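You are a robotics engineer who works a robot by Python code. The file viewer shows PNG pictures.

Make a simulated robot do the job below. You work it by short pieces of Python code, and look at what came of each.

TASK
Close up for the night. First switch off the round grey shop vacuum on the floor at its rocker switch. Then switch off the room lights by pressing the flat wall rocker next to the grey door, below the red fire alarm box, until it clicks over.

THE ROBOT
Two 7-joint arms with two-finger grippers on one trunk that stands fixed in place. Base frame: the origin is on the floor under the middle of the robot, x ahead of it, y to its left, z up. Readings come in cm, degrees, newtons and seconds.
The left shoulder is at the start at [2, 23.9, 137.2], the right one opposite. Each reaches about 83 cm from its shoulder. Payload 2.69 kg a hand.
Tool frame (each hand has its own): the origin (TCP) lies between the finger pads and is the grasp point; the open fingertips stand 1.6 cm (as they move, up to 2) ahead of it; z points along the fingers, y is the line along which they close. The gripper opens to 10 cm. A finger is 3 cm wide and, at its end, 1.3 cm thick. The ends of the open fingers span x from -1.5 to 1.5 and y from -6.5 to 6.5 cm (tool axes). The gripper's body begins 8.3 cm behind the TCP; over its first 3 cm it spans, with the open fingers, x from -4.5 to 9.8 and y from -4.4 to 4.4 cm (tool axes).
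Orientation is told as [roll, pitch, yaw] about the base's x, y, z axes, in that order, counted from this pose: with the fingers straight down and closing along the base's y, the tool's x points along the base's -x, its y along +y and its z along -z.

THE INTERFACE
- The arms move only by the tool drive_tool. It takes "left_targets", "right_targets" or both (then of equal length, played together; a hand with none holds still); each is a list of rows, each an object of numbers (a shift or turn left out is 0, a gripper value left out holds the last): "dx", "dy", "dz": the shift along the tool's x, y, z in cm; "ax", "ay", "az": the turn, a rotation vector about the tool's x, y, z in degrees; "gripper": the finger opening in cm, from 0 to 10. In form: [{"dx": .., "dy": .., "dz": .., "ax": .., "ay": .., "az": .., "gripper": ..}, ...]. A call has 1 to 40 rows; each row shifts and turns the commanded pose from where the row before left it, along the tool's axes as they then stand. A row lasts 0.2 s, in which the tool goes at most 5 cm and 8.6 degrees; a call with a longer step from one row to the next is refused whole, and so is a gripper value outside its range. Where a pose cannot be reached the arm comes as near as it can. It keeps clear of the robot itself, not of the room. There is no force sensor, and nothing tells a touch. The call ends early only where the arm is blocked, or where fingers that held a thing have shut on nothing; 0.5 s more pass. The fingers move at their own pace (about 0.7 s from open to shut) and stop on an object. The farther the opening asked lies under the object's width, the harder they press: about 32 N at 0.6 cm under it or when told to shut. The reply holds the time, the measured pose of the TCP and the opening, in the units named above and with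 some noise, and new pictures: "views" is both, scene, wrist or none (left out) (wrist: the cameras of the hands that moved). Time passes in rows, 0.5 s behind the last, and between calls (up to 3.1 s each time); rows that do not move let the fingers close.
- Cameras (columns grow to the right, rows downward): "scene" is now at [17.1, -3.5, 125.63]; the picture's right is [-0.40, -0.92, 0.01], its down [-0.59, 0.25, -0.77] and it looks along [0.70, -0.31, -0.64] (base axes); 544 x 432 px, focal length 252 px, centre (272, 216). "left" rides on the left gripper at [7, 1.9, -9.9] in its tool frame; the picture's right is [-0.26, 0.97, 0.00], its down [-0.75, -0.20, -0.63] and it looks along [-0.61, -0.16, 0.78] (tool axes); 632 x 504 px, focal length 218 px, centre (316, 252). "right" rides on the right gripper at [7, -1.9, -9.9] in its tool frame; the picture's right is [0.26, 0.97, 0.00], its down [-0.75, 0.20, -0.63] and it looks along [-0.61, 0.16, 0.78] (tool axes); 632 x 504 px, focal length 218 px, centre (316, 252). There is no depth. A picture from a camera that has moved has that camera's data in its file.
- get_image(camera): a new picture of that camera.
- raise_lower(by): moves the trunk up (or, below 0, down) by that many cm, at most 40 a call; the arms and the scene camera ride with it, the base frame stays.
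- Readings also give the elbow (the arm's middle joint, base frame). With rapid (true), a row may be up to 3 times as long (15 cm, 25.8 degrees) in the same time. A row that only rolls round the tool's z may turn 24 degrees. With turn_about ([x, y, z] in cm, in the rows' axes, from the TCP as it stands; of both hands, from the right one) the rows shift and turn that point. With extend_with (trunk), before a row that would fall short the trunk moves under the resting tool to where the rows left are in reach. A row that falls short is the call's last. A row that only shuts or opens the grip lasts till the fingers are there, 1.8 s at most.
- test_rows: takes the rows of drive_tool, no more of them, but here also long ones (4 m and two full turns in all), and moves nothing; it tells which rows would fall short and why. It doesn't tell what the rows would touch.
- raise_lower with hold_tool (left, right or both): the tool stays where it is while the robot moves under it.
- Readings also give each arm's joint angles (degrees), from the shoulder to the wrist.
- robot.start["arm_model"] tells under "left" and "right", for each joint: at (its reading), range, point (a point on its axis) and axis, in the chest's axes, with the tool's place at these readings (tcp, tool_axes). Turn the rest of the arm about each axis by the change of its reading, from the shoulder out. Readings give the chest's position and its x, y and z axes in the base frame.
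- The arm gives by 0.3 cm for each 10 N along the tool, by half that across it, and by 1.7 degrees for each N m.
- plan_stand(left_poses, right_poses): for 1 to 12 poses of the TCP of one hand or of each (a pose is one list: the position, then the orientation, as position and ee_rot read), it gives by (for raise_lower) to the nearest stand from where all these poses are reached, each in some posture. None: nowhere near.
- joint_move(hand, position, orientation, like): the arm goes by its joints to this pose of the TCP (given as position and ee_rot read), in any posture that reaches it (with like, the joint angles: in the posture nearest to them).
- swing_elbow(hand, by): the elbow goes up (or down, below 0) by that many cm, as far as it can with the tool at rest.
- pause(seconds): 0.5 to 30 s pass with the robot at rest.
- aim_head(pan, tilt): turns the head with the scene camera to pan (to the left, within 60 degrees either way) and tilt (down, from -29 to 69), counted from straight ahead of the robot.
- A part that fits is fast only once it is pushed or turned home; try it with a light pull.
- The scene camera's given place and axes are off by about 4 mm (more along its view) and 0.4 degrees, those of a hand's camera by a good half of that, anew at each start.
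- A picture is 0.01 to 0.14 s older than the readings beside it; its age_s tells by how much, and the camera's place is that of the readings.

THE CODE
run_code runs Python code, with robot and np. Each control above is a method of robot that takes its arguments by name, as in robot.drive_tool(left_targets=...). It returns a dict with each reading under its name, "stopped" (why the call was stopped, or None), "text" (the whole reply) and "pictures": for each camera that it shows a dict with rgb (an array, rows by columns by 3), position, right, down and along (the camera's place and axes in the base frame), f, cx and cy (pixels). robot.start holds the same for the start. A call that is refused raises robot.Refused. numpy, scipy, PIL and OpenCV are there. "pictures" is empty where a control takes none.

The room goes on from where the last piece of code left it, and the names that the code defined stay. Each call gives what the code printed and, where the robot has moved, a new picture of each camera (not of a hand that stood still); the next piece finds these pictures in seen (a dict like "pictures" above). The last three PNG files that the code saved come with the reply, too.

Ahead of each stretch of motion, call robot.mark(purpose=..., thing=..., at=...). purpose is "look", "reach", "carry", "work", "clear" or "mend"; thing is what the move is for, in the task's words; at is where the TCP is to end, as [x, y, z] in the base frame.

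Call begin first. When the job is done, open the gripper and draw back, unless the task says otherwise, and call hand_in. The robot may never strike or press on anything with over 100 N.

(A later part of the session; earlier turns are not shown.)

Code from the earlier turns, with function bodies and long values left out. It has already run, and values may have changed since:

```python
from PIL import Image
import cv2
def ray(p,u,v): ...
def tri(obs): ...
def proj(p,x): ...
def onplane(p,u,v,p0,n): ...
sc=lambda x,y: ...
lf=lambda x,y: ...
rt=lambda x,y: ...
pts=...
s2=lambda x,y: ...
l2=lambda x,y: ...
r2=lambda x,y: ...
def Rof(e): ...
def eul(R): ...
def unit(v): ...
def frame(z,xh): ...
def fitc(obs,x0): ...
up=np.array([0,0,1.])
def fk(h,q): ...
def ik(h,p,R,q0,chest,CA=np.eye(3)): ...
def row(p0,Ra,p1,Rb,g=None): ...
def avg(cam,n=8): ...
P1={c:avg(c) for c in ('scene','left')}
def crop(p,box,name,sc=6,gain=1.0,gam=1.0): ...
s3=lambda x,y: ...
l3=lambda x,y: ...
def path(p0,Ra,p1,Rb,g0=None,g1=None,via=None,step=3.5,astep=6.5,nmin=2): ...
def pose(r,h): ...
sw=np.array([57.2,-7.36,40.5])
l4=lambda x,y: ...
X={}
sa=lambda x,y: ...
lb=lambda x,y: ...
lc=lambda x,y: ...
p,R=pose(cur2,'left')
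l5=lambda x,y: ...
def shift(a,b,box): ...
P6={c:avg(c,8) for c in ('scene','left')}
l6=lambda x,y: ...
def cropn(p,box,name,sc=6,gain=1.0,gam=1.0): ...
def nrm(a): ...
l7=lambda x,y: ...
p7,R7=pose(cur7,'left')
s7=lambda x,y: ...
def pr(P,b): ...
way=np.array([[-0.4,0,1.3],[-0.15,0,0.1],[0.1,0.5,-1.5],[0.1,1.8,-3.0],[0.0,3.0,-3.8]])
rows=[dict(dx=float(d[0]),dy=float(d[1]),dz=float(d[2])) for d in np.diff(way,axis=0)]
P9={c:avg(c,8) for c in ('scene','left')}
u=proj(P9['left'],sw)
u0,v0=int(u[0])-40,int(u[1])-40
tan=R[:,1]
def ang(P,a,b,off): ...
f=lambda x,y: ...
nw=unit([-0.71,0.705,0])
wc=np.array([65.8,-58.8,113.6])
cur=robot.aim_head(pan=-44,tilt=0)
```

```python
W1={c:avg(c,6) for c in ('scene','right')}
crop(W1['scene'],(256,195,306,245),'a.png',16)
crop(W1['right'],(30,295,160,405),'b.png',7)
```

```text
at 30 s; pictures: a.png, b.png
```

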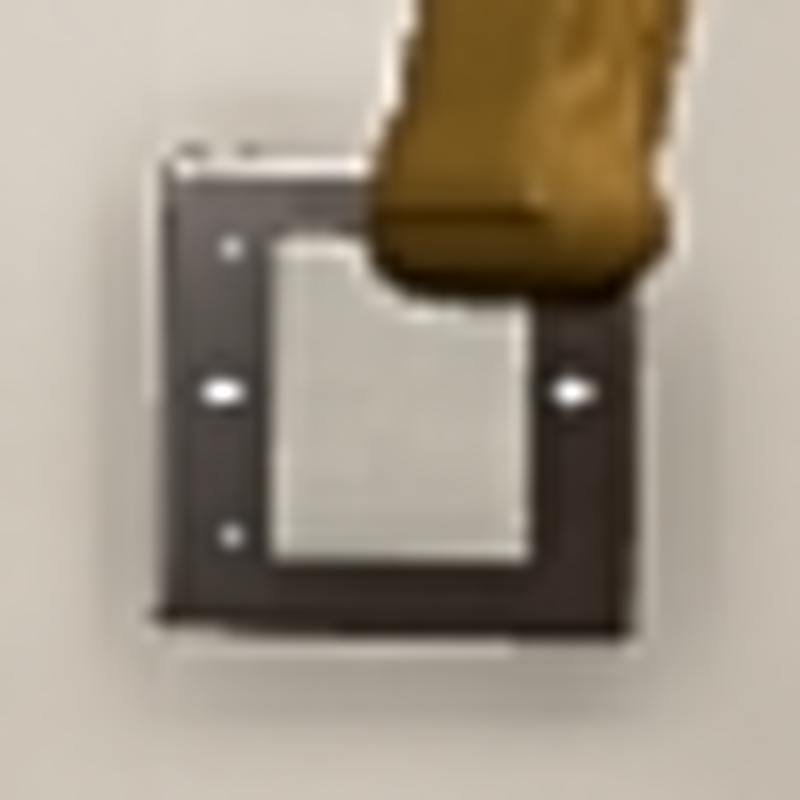

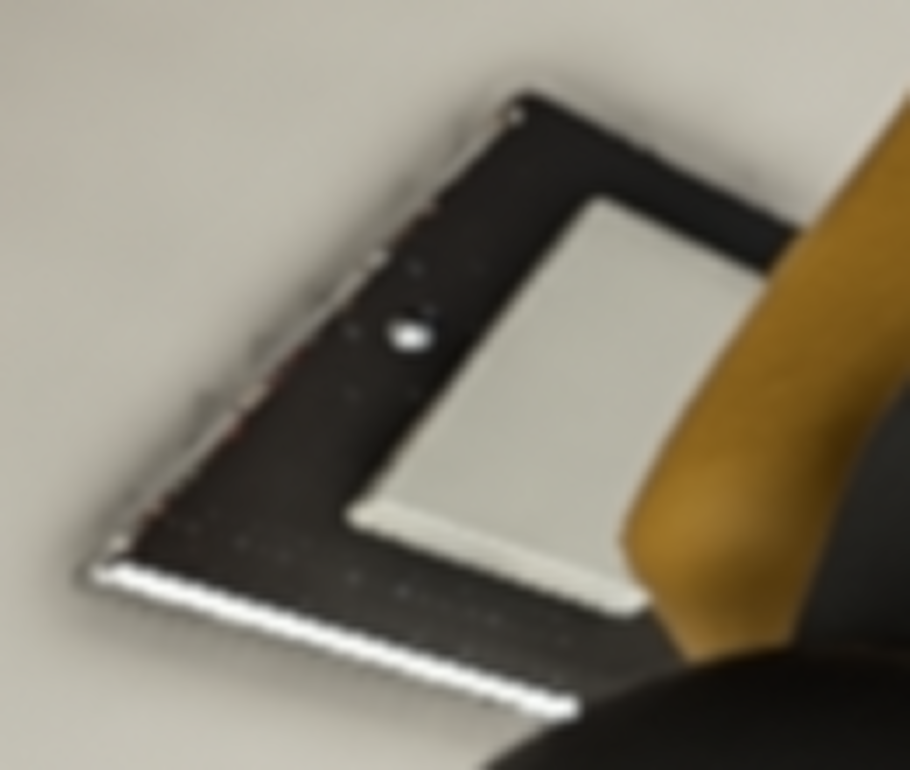

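```python
ws=lambda x,y:(W1['scene'],256+x/16,195+y/16)
wr=lambda x,y:(W1['right'],30+x/7,295+y/7)
Q={k:list(v) for k,v in pts.items()}
Q['sL']+=[ws(222,391)];Q['sR']+=[ws(572,391),wr(410,335)]
Q['rBL']+=[ws(272,560)];Q['rBR']+=[ws(530,560),wr(600,195)];Q['rTL']+=[ws(273,238)];Q['rTR']+=[wr(378,497)]
Q['BL']+=[ws(157,630)];Q['BR']+=[ws(635,640),wr(530,90)];Q['TL']+=[ws(162,162),wr(585,708)];Q['TR']+=[wr(108,568)]
tw=np.cross(-nw,up) # to the right, facing the wall
WB=np.array([tw,up,nw]);print(tw)
for k,v in Q.items():t=tri(v);print(k,t,np.round(WB@(t[0]-wc),2))
Rw=frame(-nw*np.cos(np.radians(15))-up*np.sin(np.radians(15)),-up)
prew=wc+nw*8+up*4.0
pc,Rc=pose(cur,'right')
rows=path(pc,Rc,prew,Rw,10,0,astep=8)
print(len(rows),robot.test_rows(right_targets=rows+[row(prew,Rw,wc+nw*0.5+up*3,Rw)])['text'])
```

```text
[-0.70460377 -0.70960096  0.        ]
TL (array([ 70.39, -57.45, 117.73]), [0.29, 0.51, 0.76, 0.62]) [-4.19  4.13 -2.31]
TR (array([ 63.11, -61.94, 118.02]), [0.4, 0.35, 0.11, 0.15]) [ 4.12  4.42 -0.3 ]
BL (array([ 69.03, -55.63, 109.68]), [0.41, 0.3, 0.16]) [-4.53 -3.92 -0.06]
BR (array([ 63.08, -61.85, 109.66]), [0.44, 0.35, 0.08, 0.13, 0.12]) [ 4.08 -3.94 -0.22]
sL (array([ 68.29, -56.49, 114.  ]), [0.36, 0.25, 0.17]) [-3.39  0.4  -0.14]
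sR (array([ 63.77, -60.93, 114.04]), [0.35, 0.33, 0.12, 0.22, 0.11]) [ 2.94  0.44 -0.06]
rTL (array([ 66.9 , -56.4 , 116.74]), [0.44, 0.32, 0.19]) [-2.48  3.14  0.91]
rTR (array([ 63.96, -59.94, 116.53]), [0.38, 0.35, 0.09, 0.14]) [2.11 2.93 0.5 ]
rBL (array([ 67.48, -57.05, 111.  ]), [0.35, 0.2, 0.18]) [-2.43 -2.6   0.04]
rBR (array([ 64.33, -60.36, 110.95]), [0.33, 0.37, 0.2, 0.18, 0.08]) [ 2.14 -2.65 -0.06]
14 every row is in reach
at 30 s; pictures: scene
```

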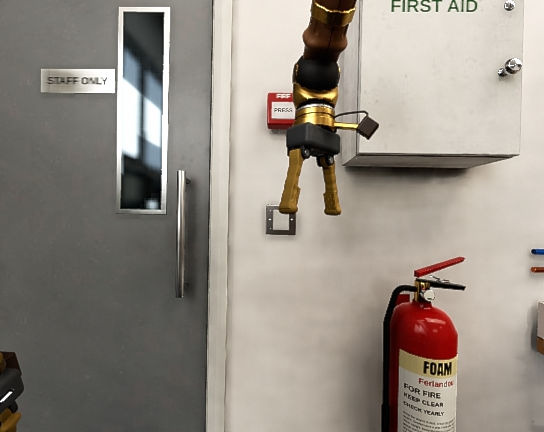

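```python
contact=wc-tw*0.17+up*2.3+nw*0.5
touchw=contact+Rw@[1.0,0,-1.63]
prew=touchw+nw*4
rows=path(pc,Rc,prew,Rw,10,0,via=touchw+nw*16+up*0.5,astep=8)
t=robot.test_rows(right_targets=rows+[row(prew,Rw,touchw-nw*1.2,Rw)]);print(len(rows),t['text'])
if 'fall short' not in t['text']:
    robot.mark(purpose='reach',thing='flat wall rocker',at=list(map(float,prew)))
    cur=robot.drive_tool(right_targets=rows);print(cur['text'],prew)
    W2={c:avg(c,6) for c in ('scene','right')};curw=cur
    crop(W2['right'],(216,90,416,290),'a.png',5)
```

```text
14 every row is in reach
clock: 34.1
left_position: [57.73, -4.05, 86.69]
left_ee_rot: [-0.2, -14.8, -44.6]
left_opening: 0.0
left_joint angles: [93.5, -4.3, 50.4, 56.9, -66.0, -44.5, 9.9]
left_elbow: [34.09, 19.12, 121.36]
right_position: [61.16, -54.14, 115.31]
right_ee_rot: [0.5, -75.0, -45.2]
right_opening: 0.0
right_joint angles: [136.1, 8.8, -20.6, 95.7, 35.9, 36.6, -14.8]
right_elbow: [25.87, -29.71, 142.11]
right joints allow a turn about the tool's z of: [260.0, -160.0]
trunk travel left (down, up): [-43.9, 25.1]
chest position: [2.08, 0.07, 121.16]
chest axes: [[0.9999, 0.0, -0.0173], [0.0, 1.0, 0.0001], [0.0173, -0.0001, 0.9999]]
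head pan, tilt: [-43.9, 0.0] [ 61.42568238 -54.21691617 115.35594922]
at 34 s; pictures: scene, right, a.png
```

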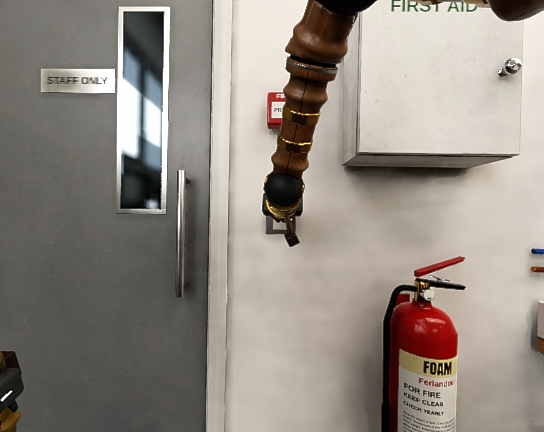

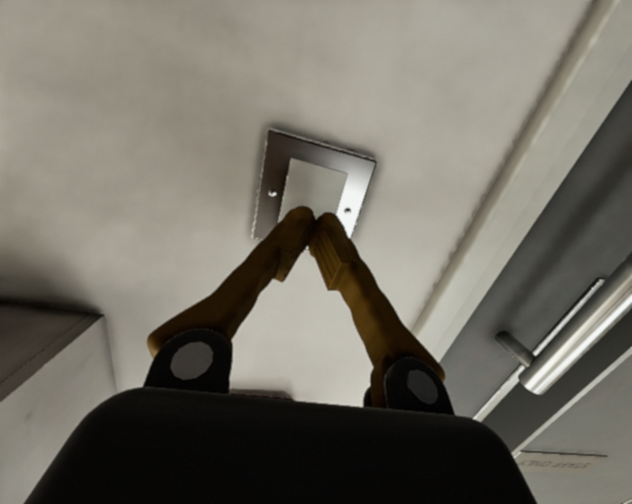

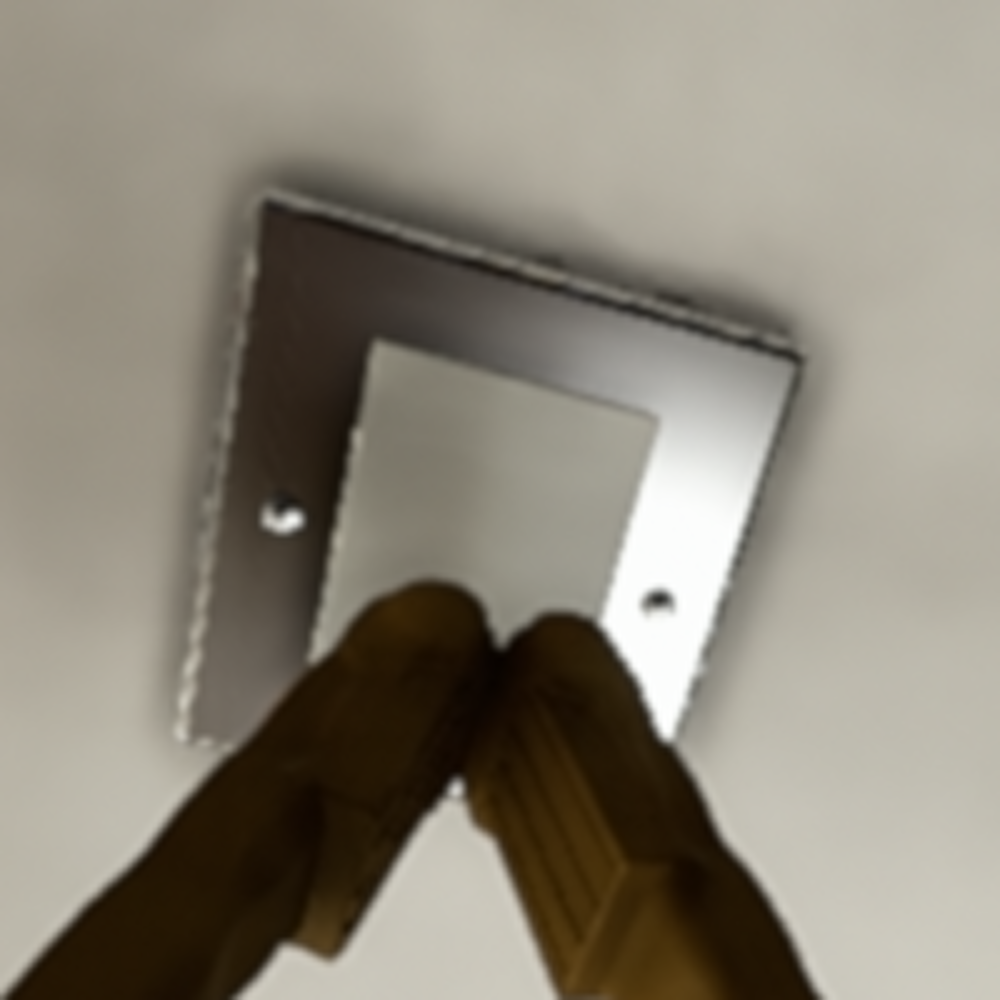

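```python
w2=lambda x,y:(W2['right'],216+x/5,90+y/5)
N={'sL':w2(659,606),'sR':w2(284,513),'rBL':w2(657,416),'rBR':w2(372,338),'BL':w2(804,362),'BR':w2(262,203)}
for k,o in N.items():t=tri(Q[k]+[o,o]);print(k,t,np.round(WB@(t[0]-wc),2))
for k,o in (('sR',wr(410,335)),('rBR',wr(600,195)),('BR',wr(530,90))):t=tri([N[k],o]);print(k,t,np.round(WB@(t[0]-wc),2))
pw,Rwm=pose(cur,'right');print('tip corner',WB@(pw+Rwm@[-1,0,1.63]-wc))
for d in (-0.5,0,0.5):print(d,[np.round(WB@(onplane(*N[k],wc+nw*d,nw)-wc),2) for k in ('sL','sR','BL','BR')])
```

```text
sL (array([ 67.97, -56.31, 114.24]), [0.25, 0.47, 0.3, 0.33, 0.33]) [-3.3   0.64  0.21]
sR (array([ 63.44, -60.69, 114.24]), [0.22, 0.54, 0.08, 0.29, 0.08, 0.27, 0.27]) [3.   0.64 0.34]
rBL (array([ 67.21, -56.92, 111.29]), [0.27, 0.46, 0.37, 0.4, 0.4]) [-2.33 -2.31  0.32]
rBR (array([ 63.93, -60.05, 111.28]), [0.21, 0.64, 0.24, 0.25, 0.1, 0.38, 0.38]) [ 2.2  -2.32  0.45]
BL (array([ 68.96, -55.72, 109.94]), [0.29, 0.57, 0.33, 0.42, 0.42]) [-4.41 -3.66 -0.07]
BR (array([ 62.75, -61.56, 109.97]), [0.31, 0.59, 0.04, 0.34, 0.07, 0.34, 0.34]) [ 4.11 -3.63  0.22]
sR (array([ 63.13, -60.6 , 114.39]), [0.02, 0.02]) [3.16 0.79 0.63]
rBR (array([ 63.21, -59.57, 111.59]), [0.03, 0.03]) [ 2.37 -2.01  1.3 ]
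BR (array([ 62.34, -61.31, 110.28]), [0.06, 0.06]) [ 4.22 -3.32  0.69]
tip corner [-0.03872607  2.25406685  4.74272916]
-0.5 [array([-3.28,  1.02, -0.5 ]), array([ 3.26,  0.99, -0.5 ]), array([-4.35, -3.31, -0.5 ]), array([ 4.33, -3.34, -0.5 ])]
0 [array([-3.15,  0.93,  0.  ]), array([ 3.22,  0.9 , -0.  ]), array([-4.19, -3.28, -0.  ]), array([ 4.26, -3.32, -0.  ])]
0.5 [array([-3.01,  0.84,  0.5 ]), array([3.18, 0.81, 0.5 ]), array([-4.02, -3.26,  0.5 ]), array([ 4.19, -3.29,  0.5 ])]
at 34 s; pictures: none, as the robot has not moved
```

```python
def wrows(way):
    return [dict(zip(('dx','dy','dz'),map(float,Rw.T@(WB.T@d)))) for d in np.diff(np.array(way,float),axis=0)]
way=[[0,0,0],[0,0.3,-1.3],[0,0.5,-2.6],[0,0.5,-3.4],[0,0.5,-3.9],[0,0.5,-4.3],[0,0.5,-4.65]]
robot.mark(purpose='work',thing='flat wall rocker',at=list(map(float,pw+WB.T@way[-1])))
cur=robot.drive_tool(right_targets=wrows(way));print(cur['right_position'],cur['right_ee_rot'],cur['stopped'])
print(WB@(np.array(cur['right_position'])-pw))
W3={c:avg(c,4) for c in ('right',)}
print(WB@(W3['right']['position']-W2['right']['position']))
crop(W3['right'],(216,110,416,310),'a.png',5,1.0,0.7)
```

```text
[63.72, -56.99, 115.85] [0.6, -74.6, -45.4] None
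[ 0.21857708  0.54       -3.82469921]
[ 0.13342497  0.5        -3.74014676]
at 36 s; pictures: scene, right, a.png
```

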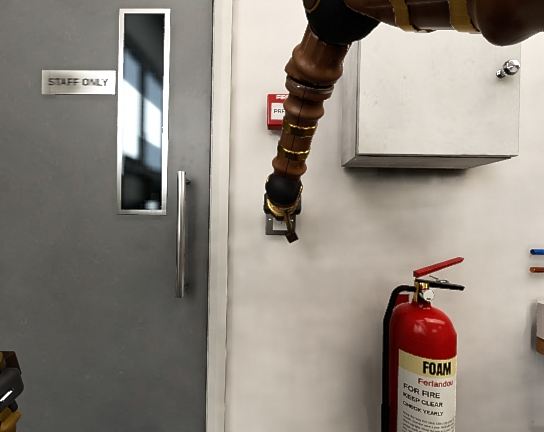

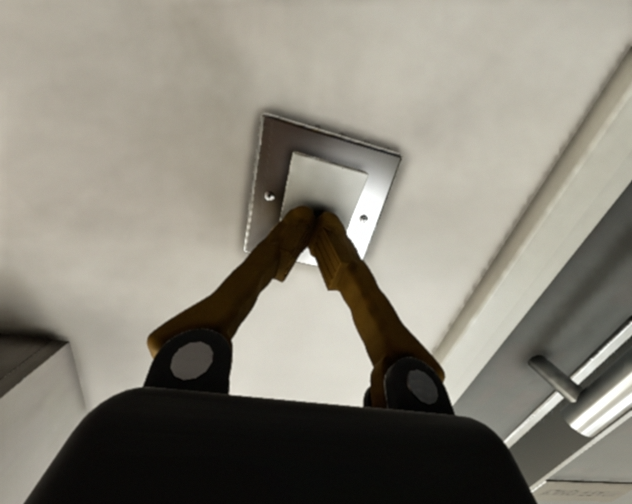

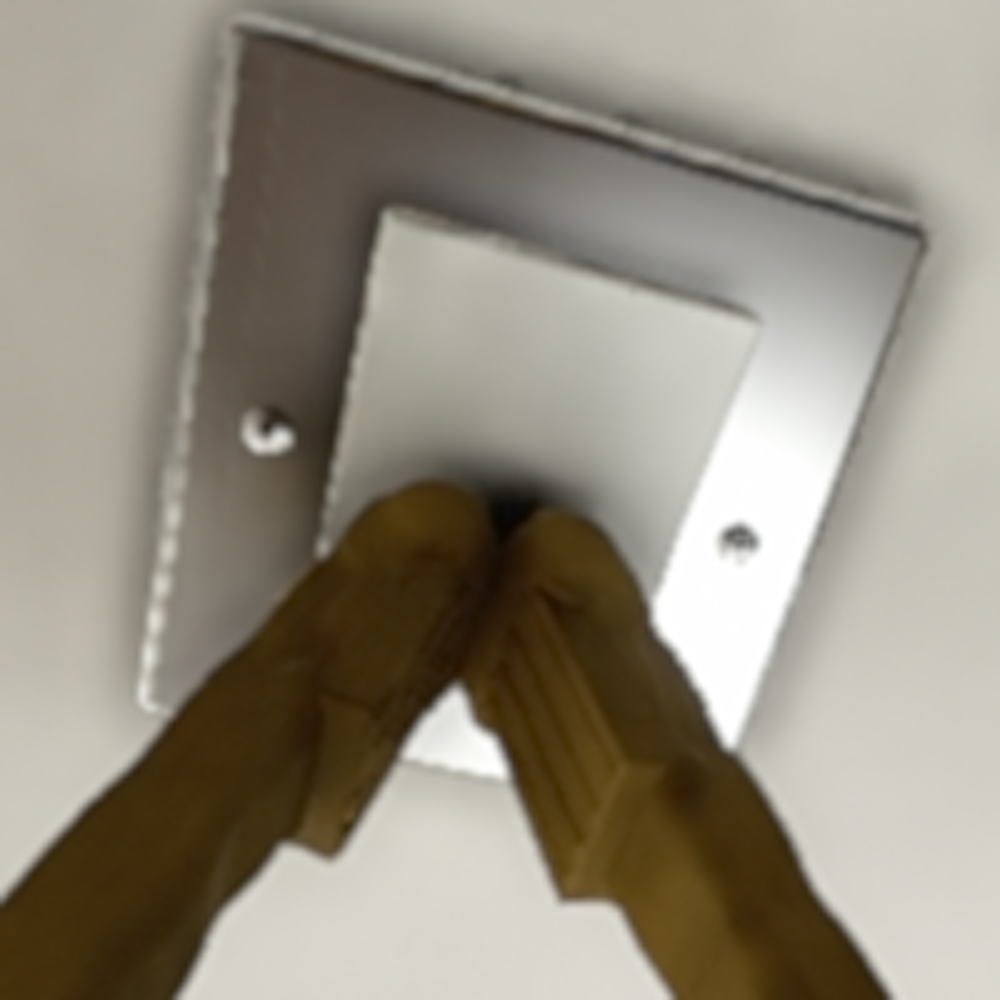

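```python
way=[[0,0.5,-4.65],[0,0.5,-2.8],[0,0.3,0.2],[0,0,3.5],[0,-0.3,6.2],[0,-0.5,7.5]]
rows=wrows(way);gs=[0,0,4,8,10]
for q,g in zip(rows,gs):q['gripper']=g
robot.mark(purpose='clear',thing='flat wall rocker',at=list(map(float,pw+WB.T@way[-1])))
cur=robot.drive_tool(right_targets=rows,left_targets=[dict(gripper=g) for g in gs]);print(cur['text'])
W4={c:avg(c,6) for c in ('right','left','scene')}
u=proj(W4['right'],wc+up*0.8);u0,v0=int(u[0])-65,int(u[1])-65;print(u0,v0)
crop(W4['right'],(u0,v0,u0+130,v0+130),'a.png',7)
u=proj(W4['left'],sw);u1,v1=int(u[0])-20,int(u[1])-20;print(u1,v1)
crop(W4['left'],(u1,v1,u1+40,v1+40),'b.png',20,1.5)
Image.fromarray(np.hstack([W1['scene']['rgb'],W4['scene']['rgb']]).astype('uint8')).save('c.png')
```

```text
clock: 37.4
left_position: [57.65, -3.82, 86.73]
left_ee_rot: [-0.2, -14.5, -44.5]
left_opening: 9.94
left_joint angles: [93.6, -4.5, 50.3, 56.8, -65.8, -44.7, 9.9]
left_elbow: [34.09, 19.42, 121.18]
right_position: [55.87, -48.89, 114.88]
right_ee_rot: [1.4, -75.1, -46.3]
right_opening: 9.95
right_joint angles: [142.2, 3.5, -17.8, 112.6, 36.0, 45.9, -9.5]
right_elbow: [23.86, -26.8, 144.89]
left joints allow a turn about the tool's z of: [180.0, -180.0]
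right joints allow a turn about the tool's z of: [250.0, -70.0]
trunk travel left (down, up): [-43.9, 25.1]
chest position: [2.1, -0.16, 121.21]
chest axes: [[0.9998, 0.0, -0.0174], [0.0, 1.0, 0.0001], [0.0174, -0.0001, 0.9998]]
head pan, tilt: [-43.9, 0.0]
244 126
269 45
at 37 s; pictures: scene, right, left, a.png, b.png, c.png
```

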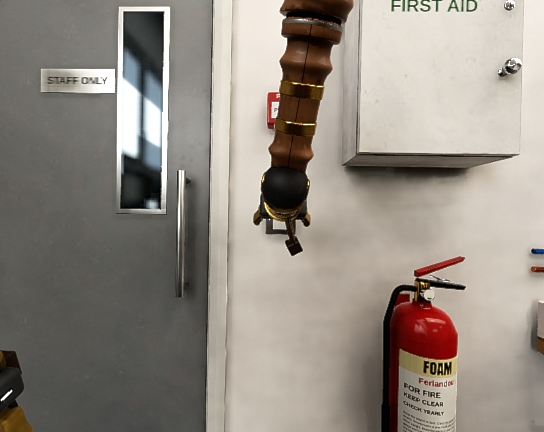

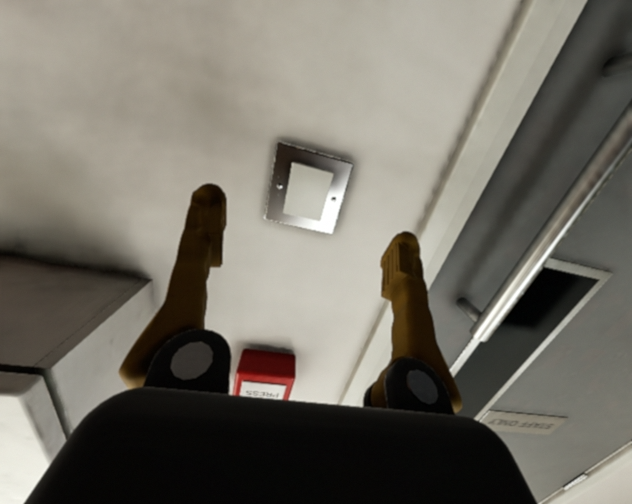

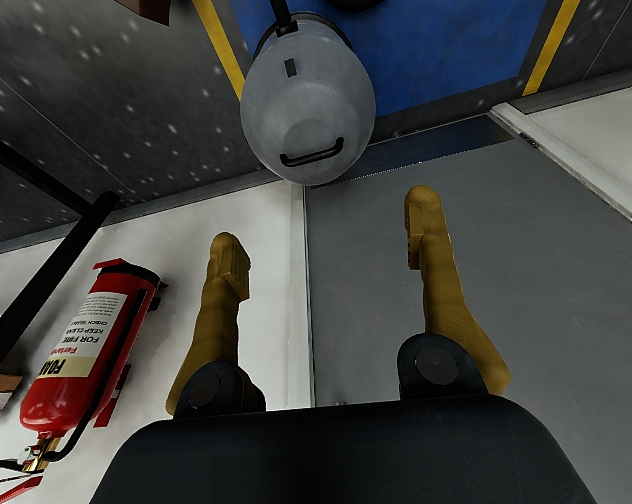

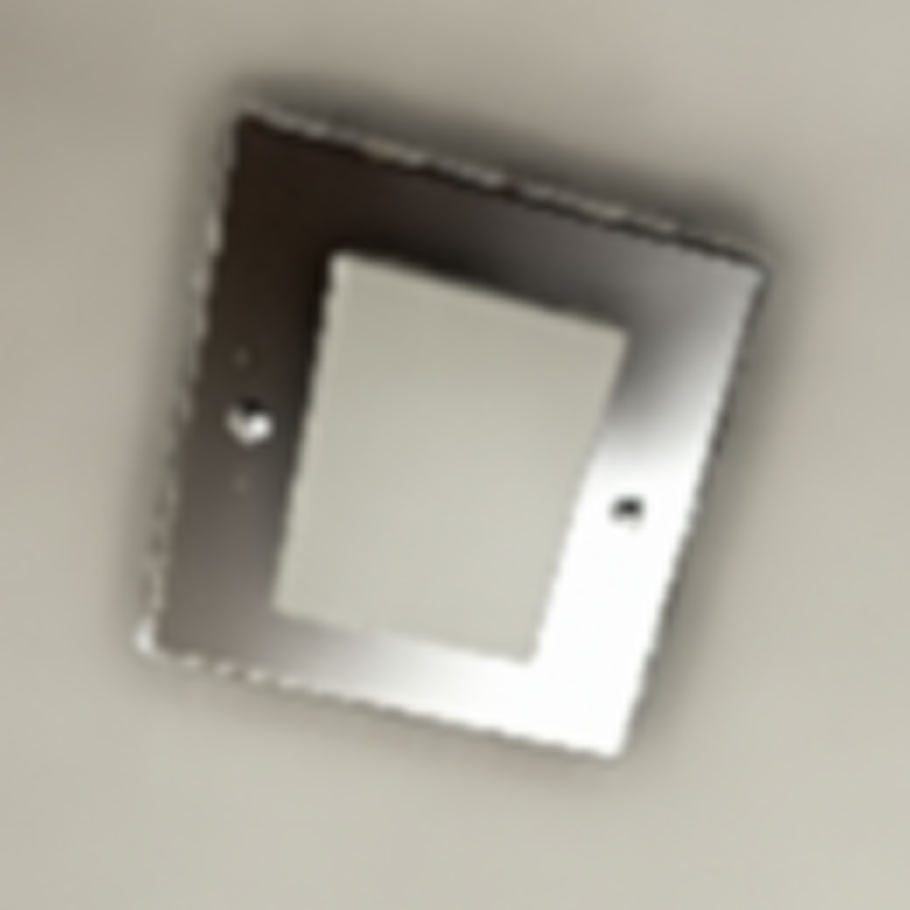

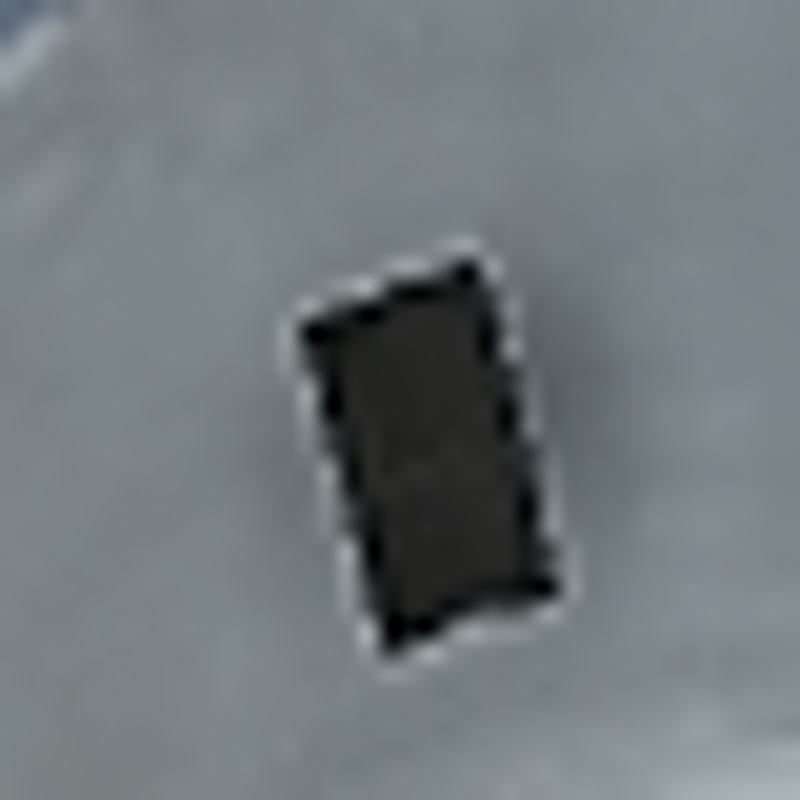

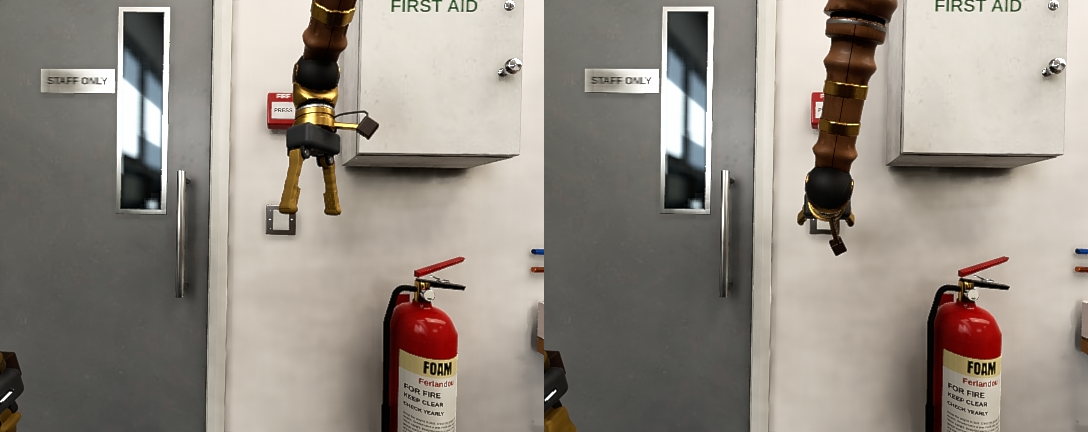

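```python
def bil(G,P):
    from scipy.ndimage import map_coordinates
    return map_coordinates(G,[P[...,1]-0.5,P[...,0]-0.5],order=3)
def edge(G,a,b,w=2.0):
    a=np.array(a,float);b=np.array(b,float);d=unit(b-a);nn=np.array([-d[1],d[0]]);s=np.linspace(-w,w,81);ts=np.linspace(.12,.88,30);out=[]
    for t in ts:
        c=a+(b-a)*t;v=bil(G,c+s[:,None]*nn);g=np.abs(np.gradient(v));out.append(c+nn*s[g.argmax()])
    vx,vy,x,y=cv2.fitLine(np.float32(out),cv2.DIST_HUBER,0,.01,.01).ravel();return np.cross([x,y,1],[x+vx,y+vy,1])
def inter(l,m):x=np.cross(l,m);return x[:2]/x[2]
def analyse(P,o,s,plate,rock,screws):
    G=P['rgb'].mean(2);f=lambda q:np.array(o)+np.array(q)/s
    BR,BL,Lend,Rend=[f(q) for q in rock]
    eb,el,er=edge(G,BR,BL),edge(G,BL,Lend),edge(G,BR,Rend)
    et=np.cross([*Lend,1],[*Rend,1])
    cs=[inter(eb,er),inter(eb,el),inter(et,el),inter(et,er)]
    g=lambda q:(WB@(onplane(P,*q,wc+nw*0.5,nw)-wc))[:2]
    cs=np.array([g(c) for c in cs]);pl=np.array([g(f(q)) for q in plate]);sr=np.array([g(f(q)) for q in screws])
    cam=WB@(P['position']-wc);k=6.2/np.linalg.norm(sr[0]-sr[1])
    print('cam',np.round(cam,1),'plate w',round(np.linalg.norm(pl[0]-pl[1])*k,3),'rocker bottom w',round(np.linalg.norm(cs[0]-cs[1])*k,3),'upper w',round(abs(cs[2,0]-cs[3,0])*k,3),'at',round(cs[2:,1].mean()-sr[:,1].mean(),2))
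analyse(W2['right'],(216,90),5,[(262,203),(804,362)],[(372,338),(657,416),(603,618),(312,650)],[(284,513),(659,606)])
analyse(W3['right'],(216,110),5,[(236,28),(927,238)],[(385,212),(762,325),(655,595),(320,545)],[(268,430),(738,544)])
analyse(W4['right'],(244,126),7,[(240,112),(768,272)],[(334,252),(630,333),(535,663),(273,605)],[(250,420),(627,512)])
for P in (W1,W4):pr(P['scene'],(266,224,288,238));print()
print(W1['scene']['rgb'][250:400,240:360].mean((0,1)),W4['scene']['rgb'][250:400,240:360].mean((0,1)))
```

```text
cam [ 1.8 -2.5 18. ] plate w 8.227 rocker bottom w 4.509 upper w 4.532 at 1.24
cam [ 1.9 -2.  14.3] plate w 8.192 rocker bottom w 4.762 upper w 4.479 at 1.1
cam [ 1.8 -3.  25.5] plate w 8.225 rocker bottom w 4.648 upper w 4.43 at 2.81
[[ 94  66  69  68  68  61  69 182 179 177 177 179 180 174 176 176 176 177 177 177 179 186]
 [ 93  66  68  68  67  60  68 181 178 172 173 173 175 173 174 175 175 175 175 176 176 183]
 [ 94  64  67  66  64  59  68 180 176 173 174 175 176 174 174 174 174 174 175 174 175 179]
 [ 94  62  64  62  77  54  66 177 172 168 168 168 169 167 168 168 167 167 168 167 168 176]
 [ 92  61  61  75 166  70  66 178 172 167 167 166 165 166 165 165 167 165 167 166 169 173]
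 [ 91  60  62  57  73  54  59 140 144 143 143 145 147 148 150 157 160 162 165 168 169 176]
 [ 85  57  60  60  58  56  52  57  54  53  52  51  50  50  50  52  53  54  54  54  55  57]
 [ 81  55  59  59  58  57  55  49  47  46  45  43  42  41  41  40  40  40  39  39  37  38]
 [ 74  51  55  55  56  55  55  51  50  49  48  47  45  45  45  44  45  45  45  45  43  44]
 [ 54  51  52  51  45  44  44  41  41  41  41  40  40  41  42  40  40  40  40  39  38  39]
 [143 146 140 130 102  89  78  72  68  66  64  50  49  50  50  49  49  50  48  48  48  48]
 [173 182 178 176 174 172 171 170 168 168 169 170 171 172 172 170 169 168 167 166 166 164]
 [178 174 170 167 164 164 161 161 159 158 158 158 159 159 157 156 155 154 154 153 152 152]
 [179 174 171 169 167 165 163 162 161 160 160 159 159 159 157 157 157 157 156 156 154 153]]

[[ 71  59  60  58  57  49  67 198 191 184 184 183 181 180 177 176 177 178 188 126  39  20]
 [ 70  54  56  53  54  45  65 197 186 180 181 181 180 179 177 174 175 176 181 146  40  20]
 [ 71  51  54  52  52  42  64 197 186 179 179 180 178 177 176 174 175 176 177 194  60  25]
 [ 69  49  52  49  49  39  64 197 185 179 179 180 179 177 176 174 174 175 173 188  73  24]
 [ 67  48  51  49  48  38  69 208 197 192 192 192 192 190 187 186 184 182 181 189 109  30]
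 [ 65  48  50  49  47  42  41  98  90  89  88  80  83  87  90  95 100 109 118 138 101  27]
 [ 65  47  51  49  48  45  39  40  34  32  30  26  25  25  24  25  24  28  30  38  32  10]
 [ 57  47  50  48  48  45  43  42  40  35  33  33  31  28  26  23  21  20  22  20  21  36]
 [ 54  44  47  45  44  42  40  38  36  32  31  29  28  26  24  22  21  20  22  21  20  36]
 [ 54  40  40  39  40  36  40  38  38  43  41  41  40  39  38  29  27  24  21  19  19  38]
 [157 132 125 121 125 114 128 124 125 140 137 138 137 134 130 109 103  93  83  76  74  76]
 [178 172 169 165 160 155 167 164 161 156 152 149 145 143 142 141 141 141 142 144 148 154]
 [176 170 166 163 159 164 161 158 155 153 149 146 143 142 140 138 138 138 139 140 140 145]
 [178 171 168 165 160 166 162 160 157 155 152 149 147 145 143 142 141 140 141 141 137 143]]

[185.72110185 175.58401852 163.20846296] [182.76206481 172.57611111 160.2432963 ]
at 37 s; pictures: none, as the robot has not moved
```

Request:
hand_in()

```text
Handed in.
```

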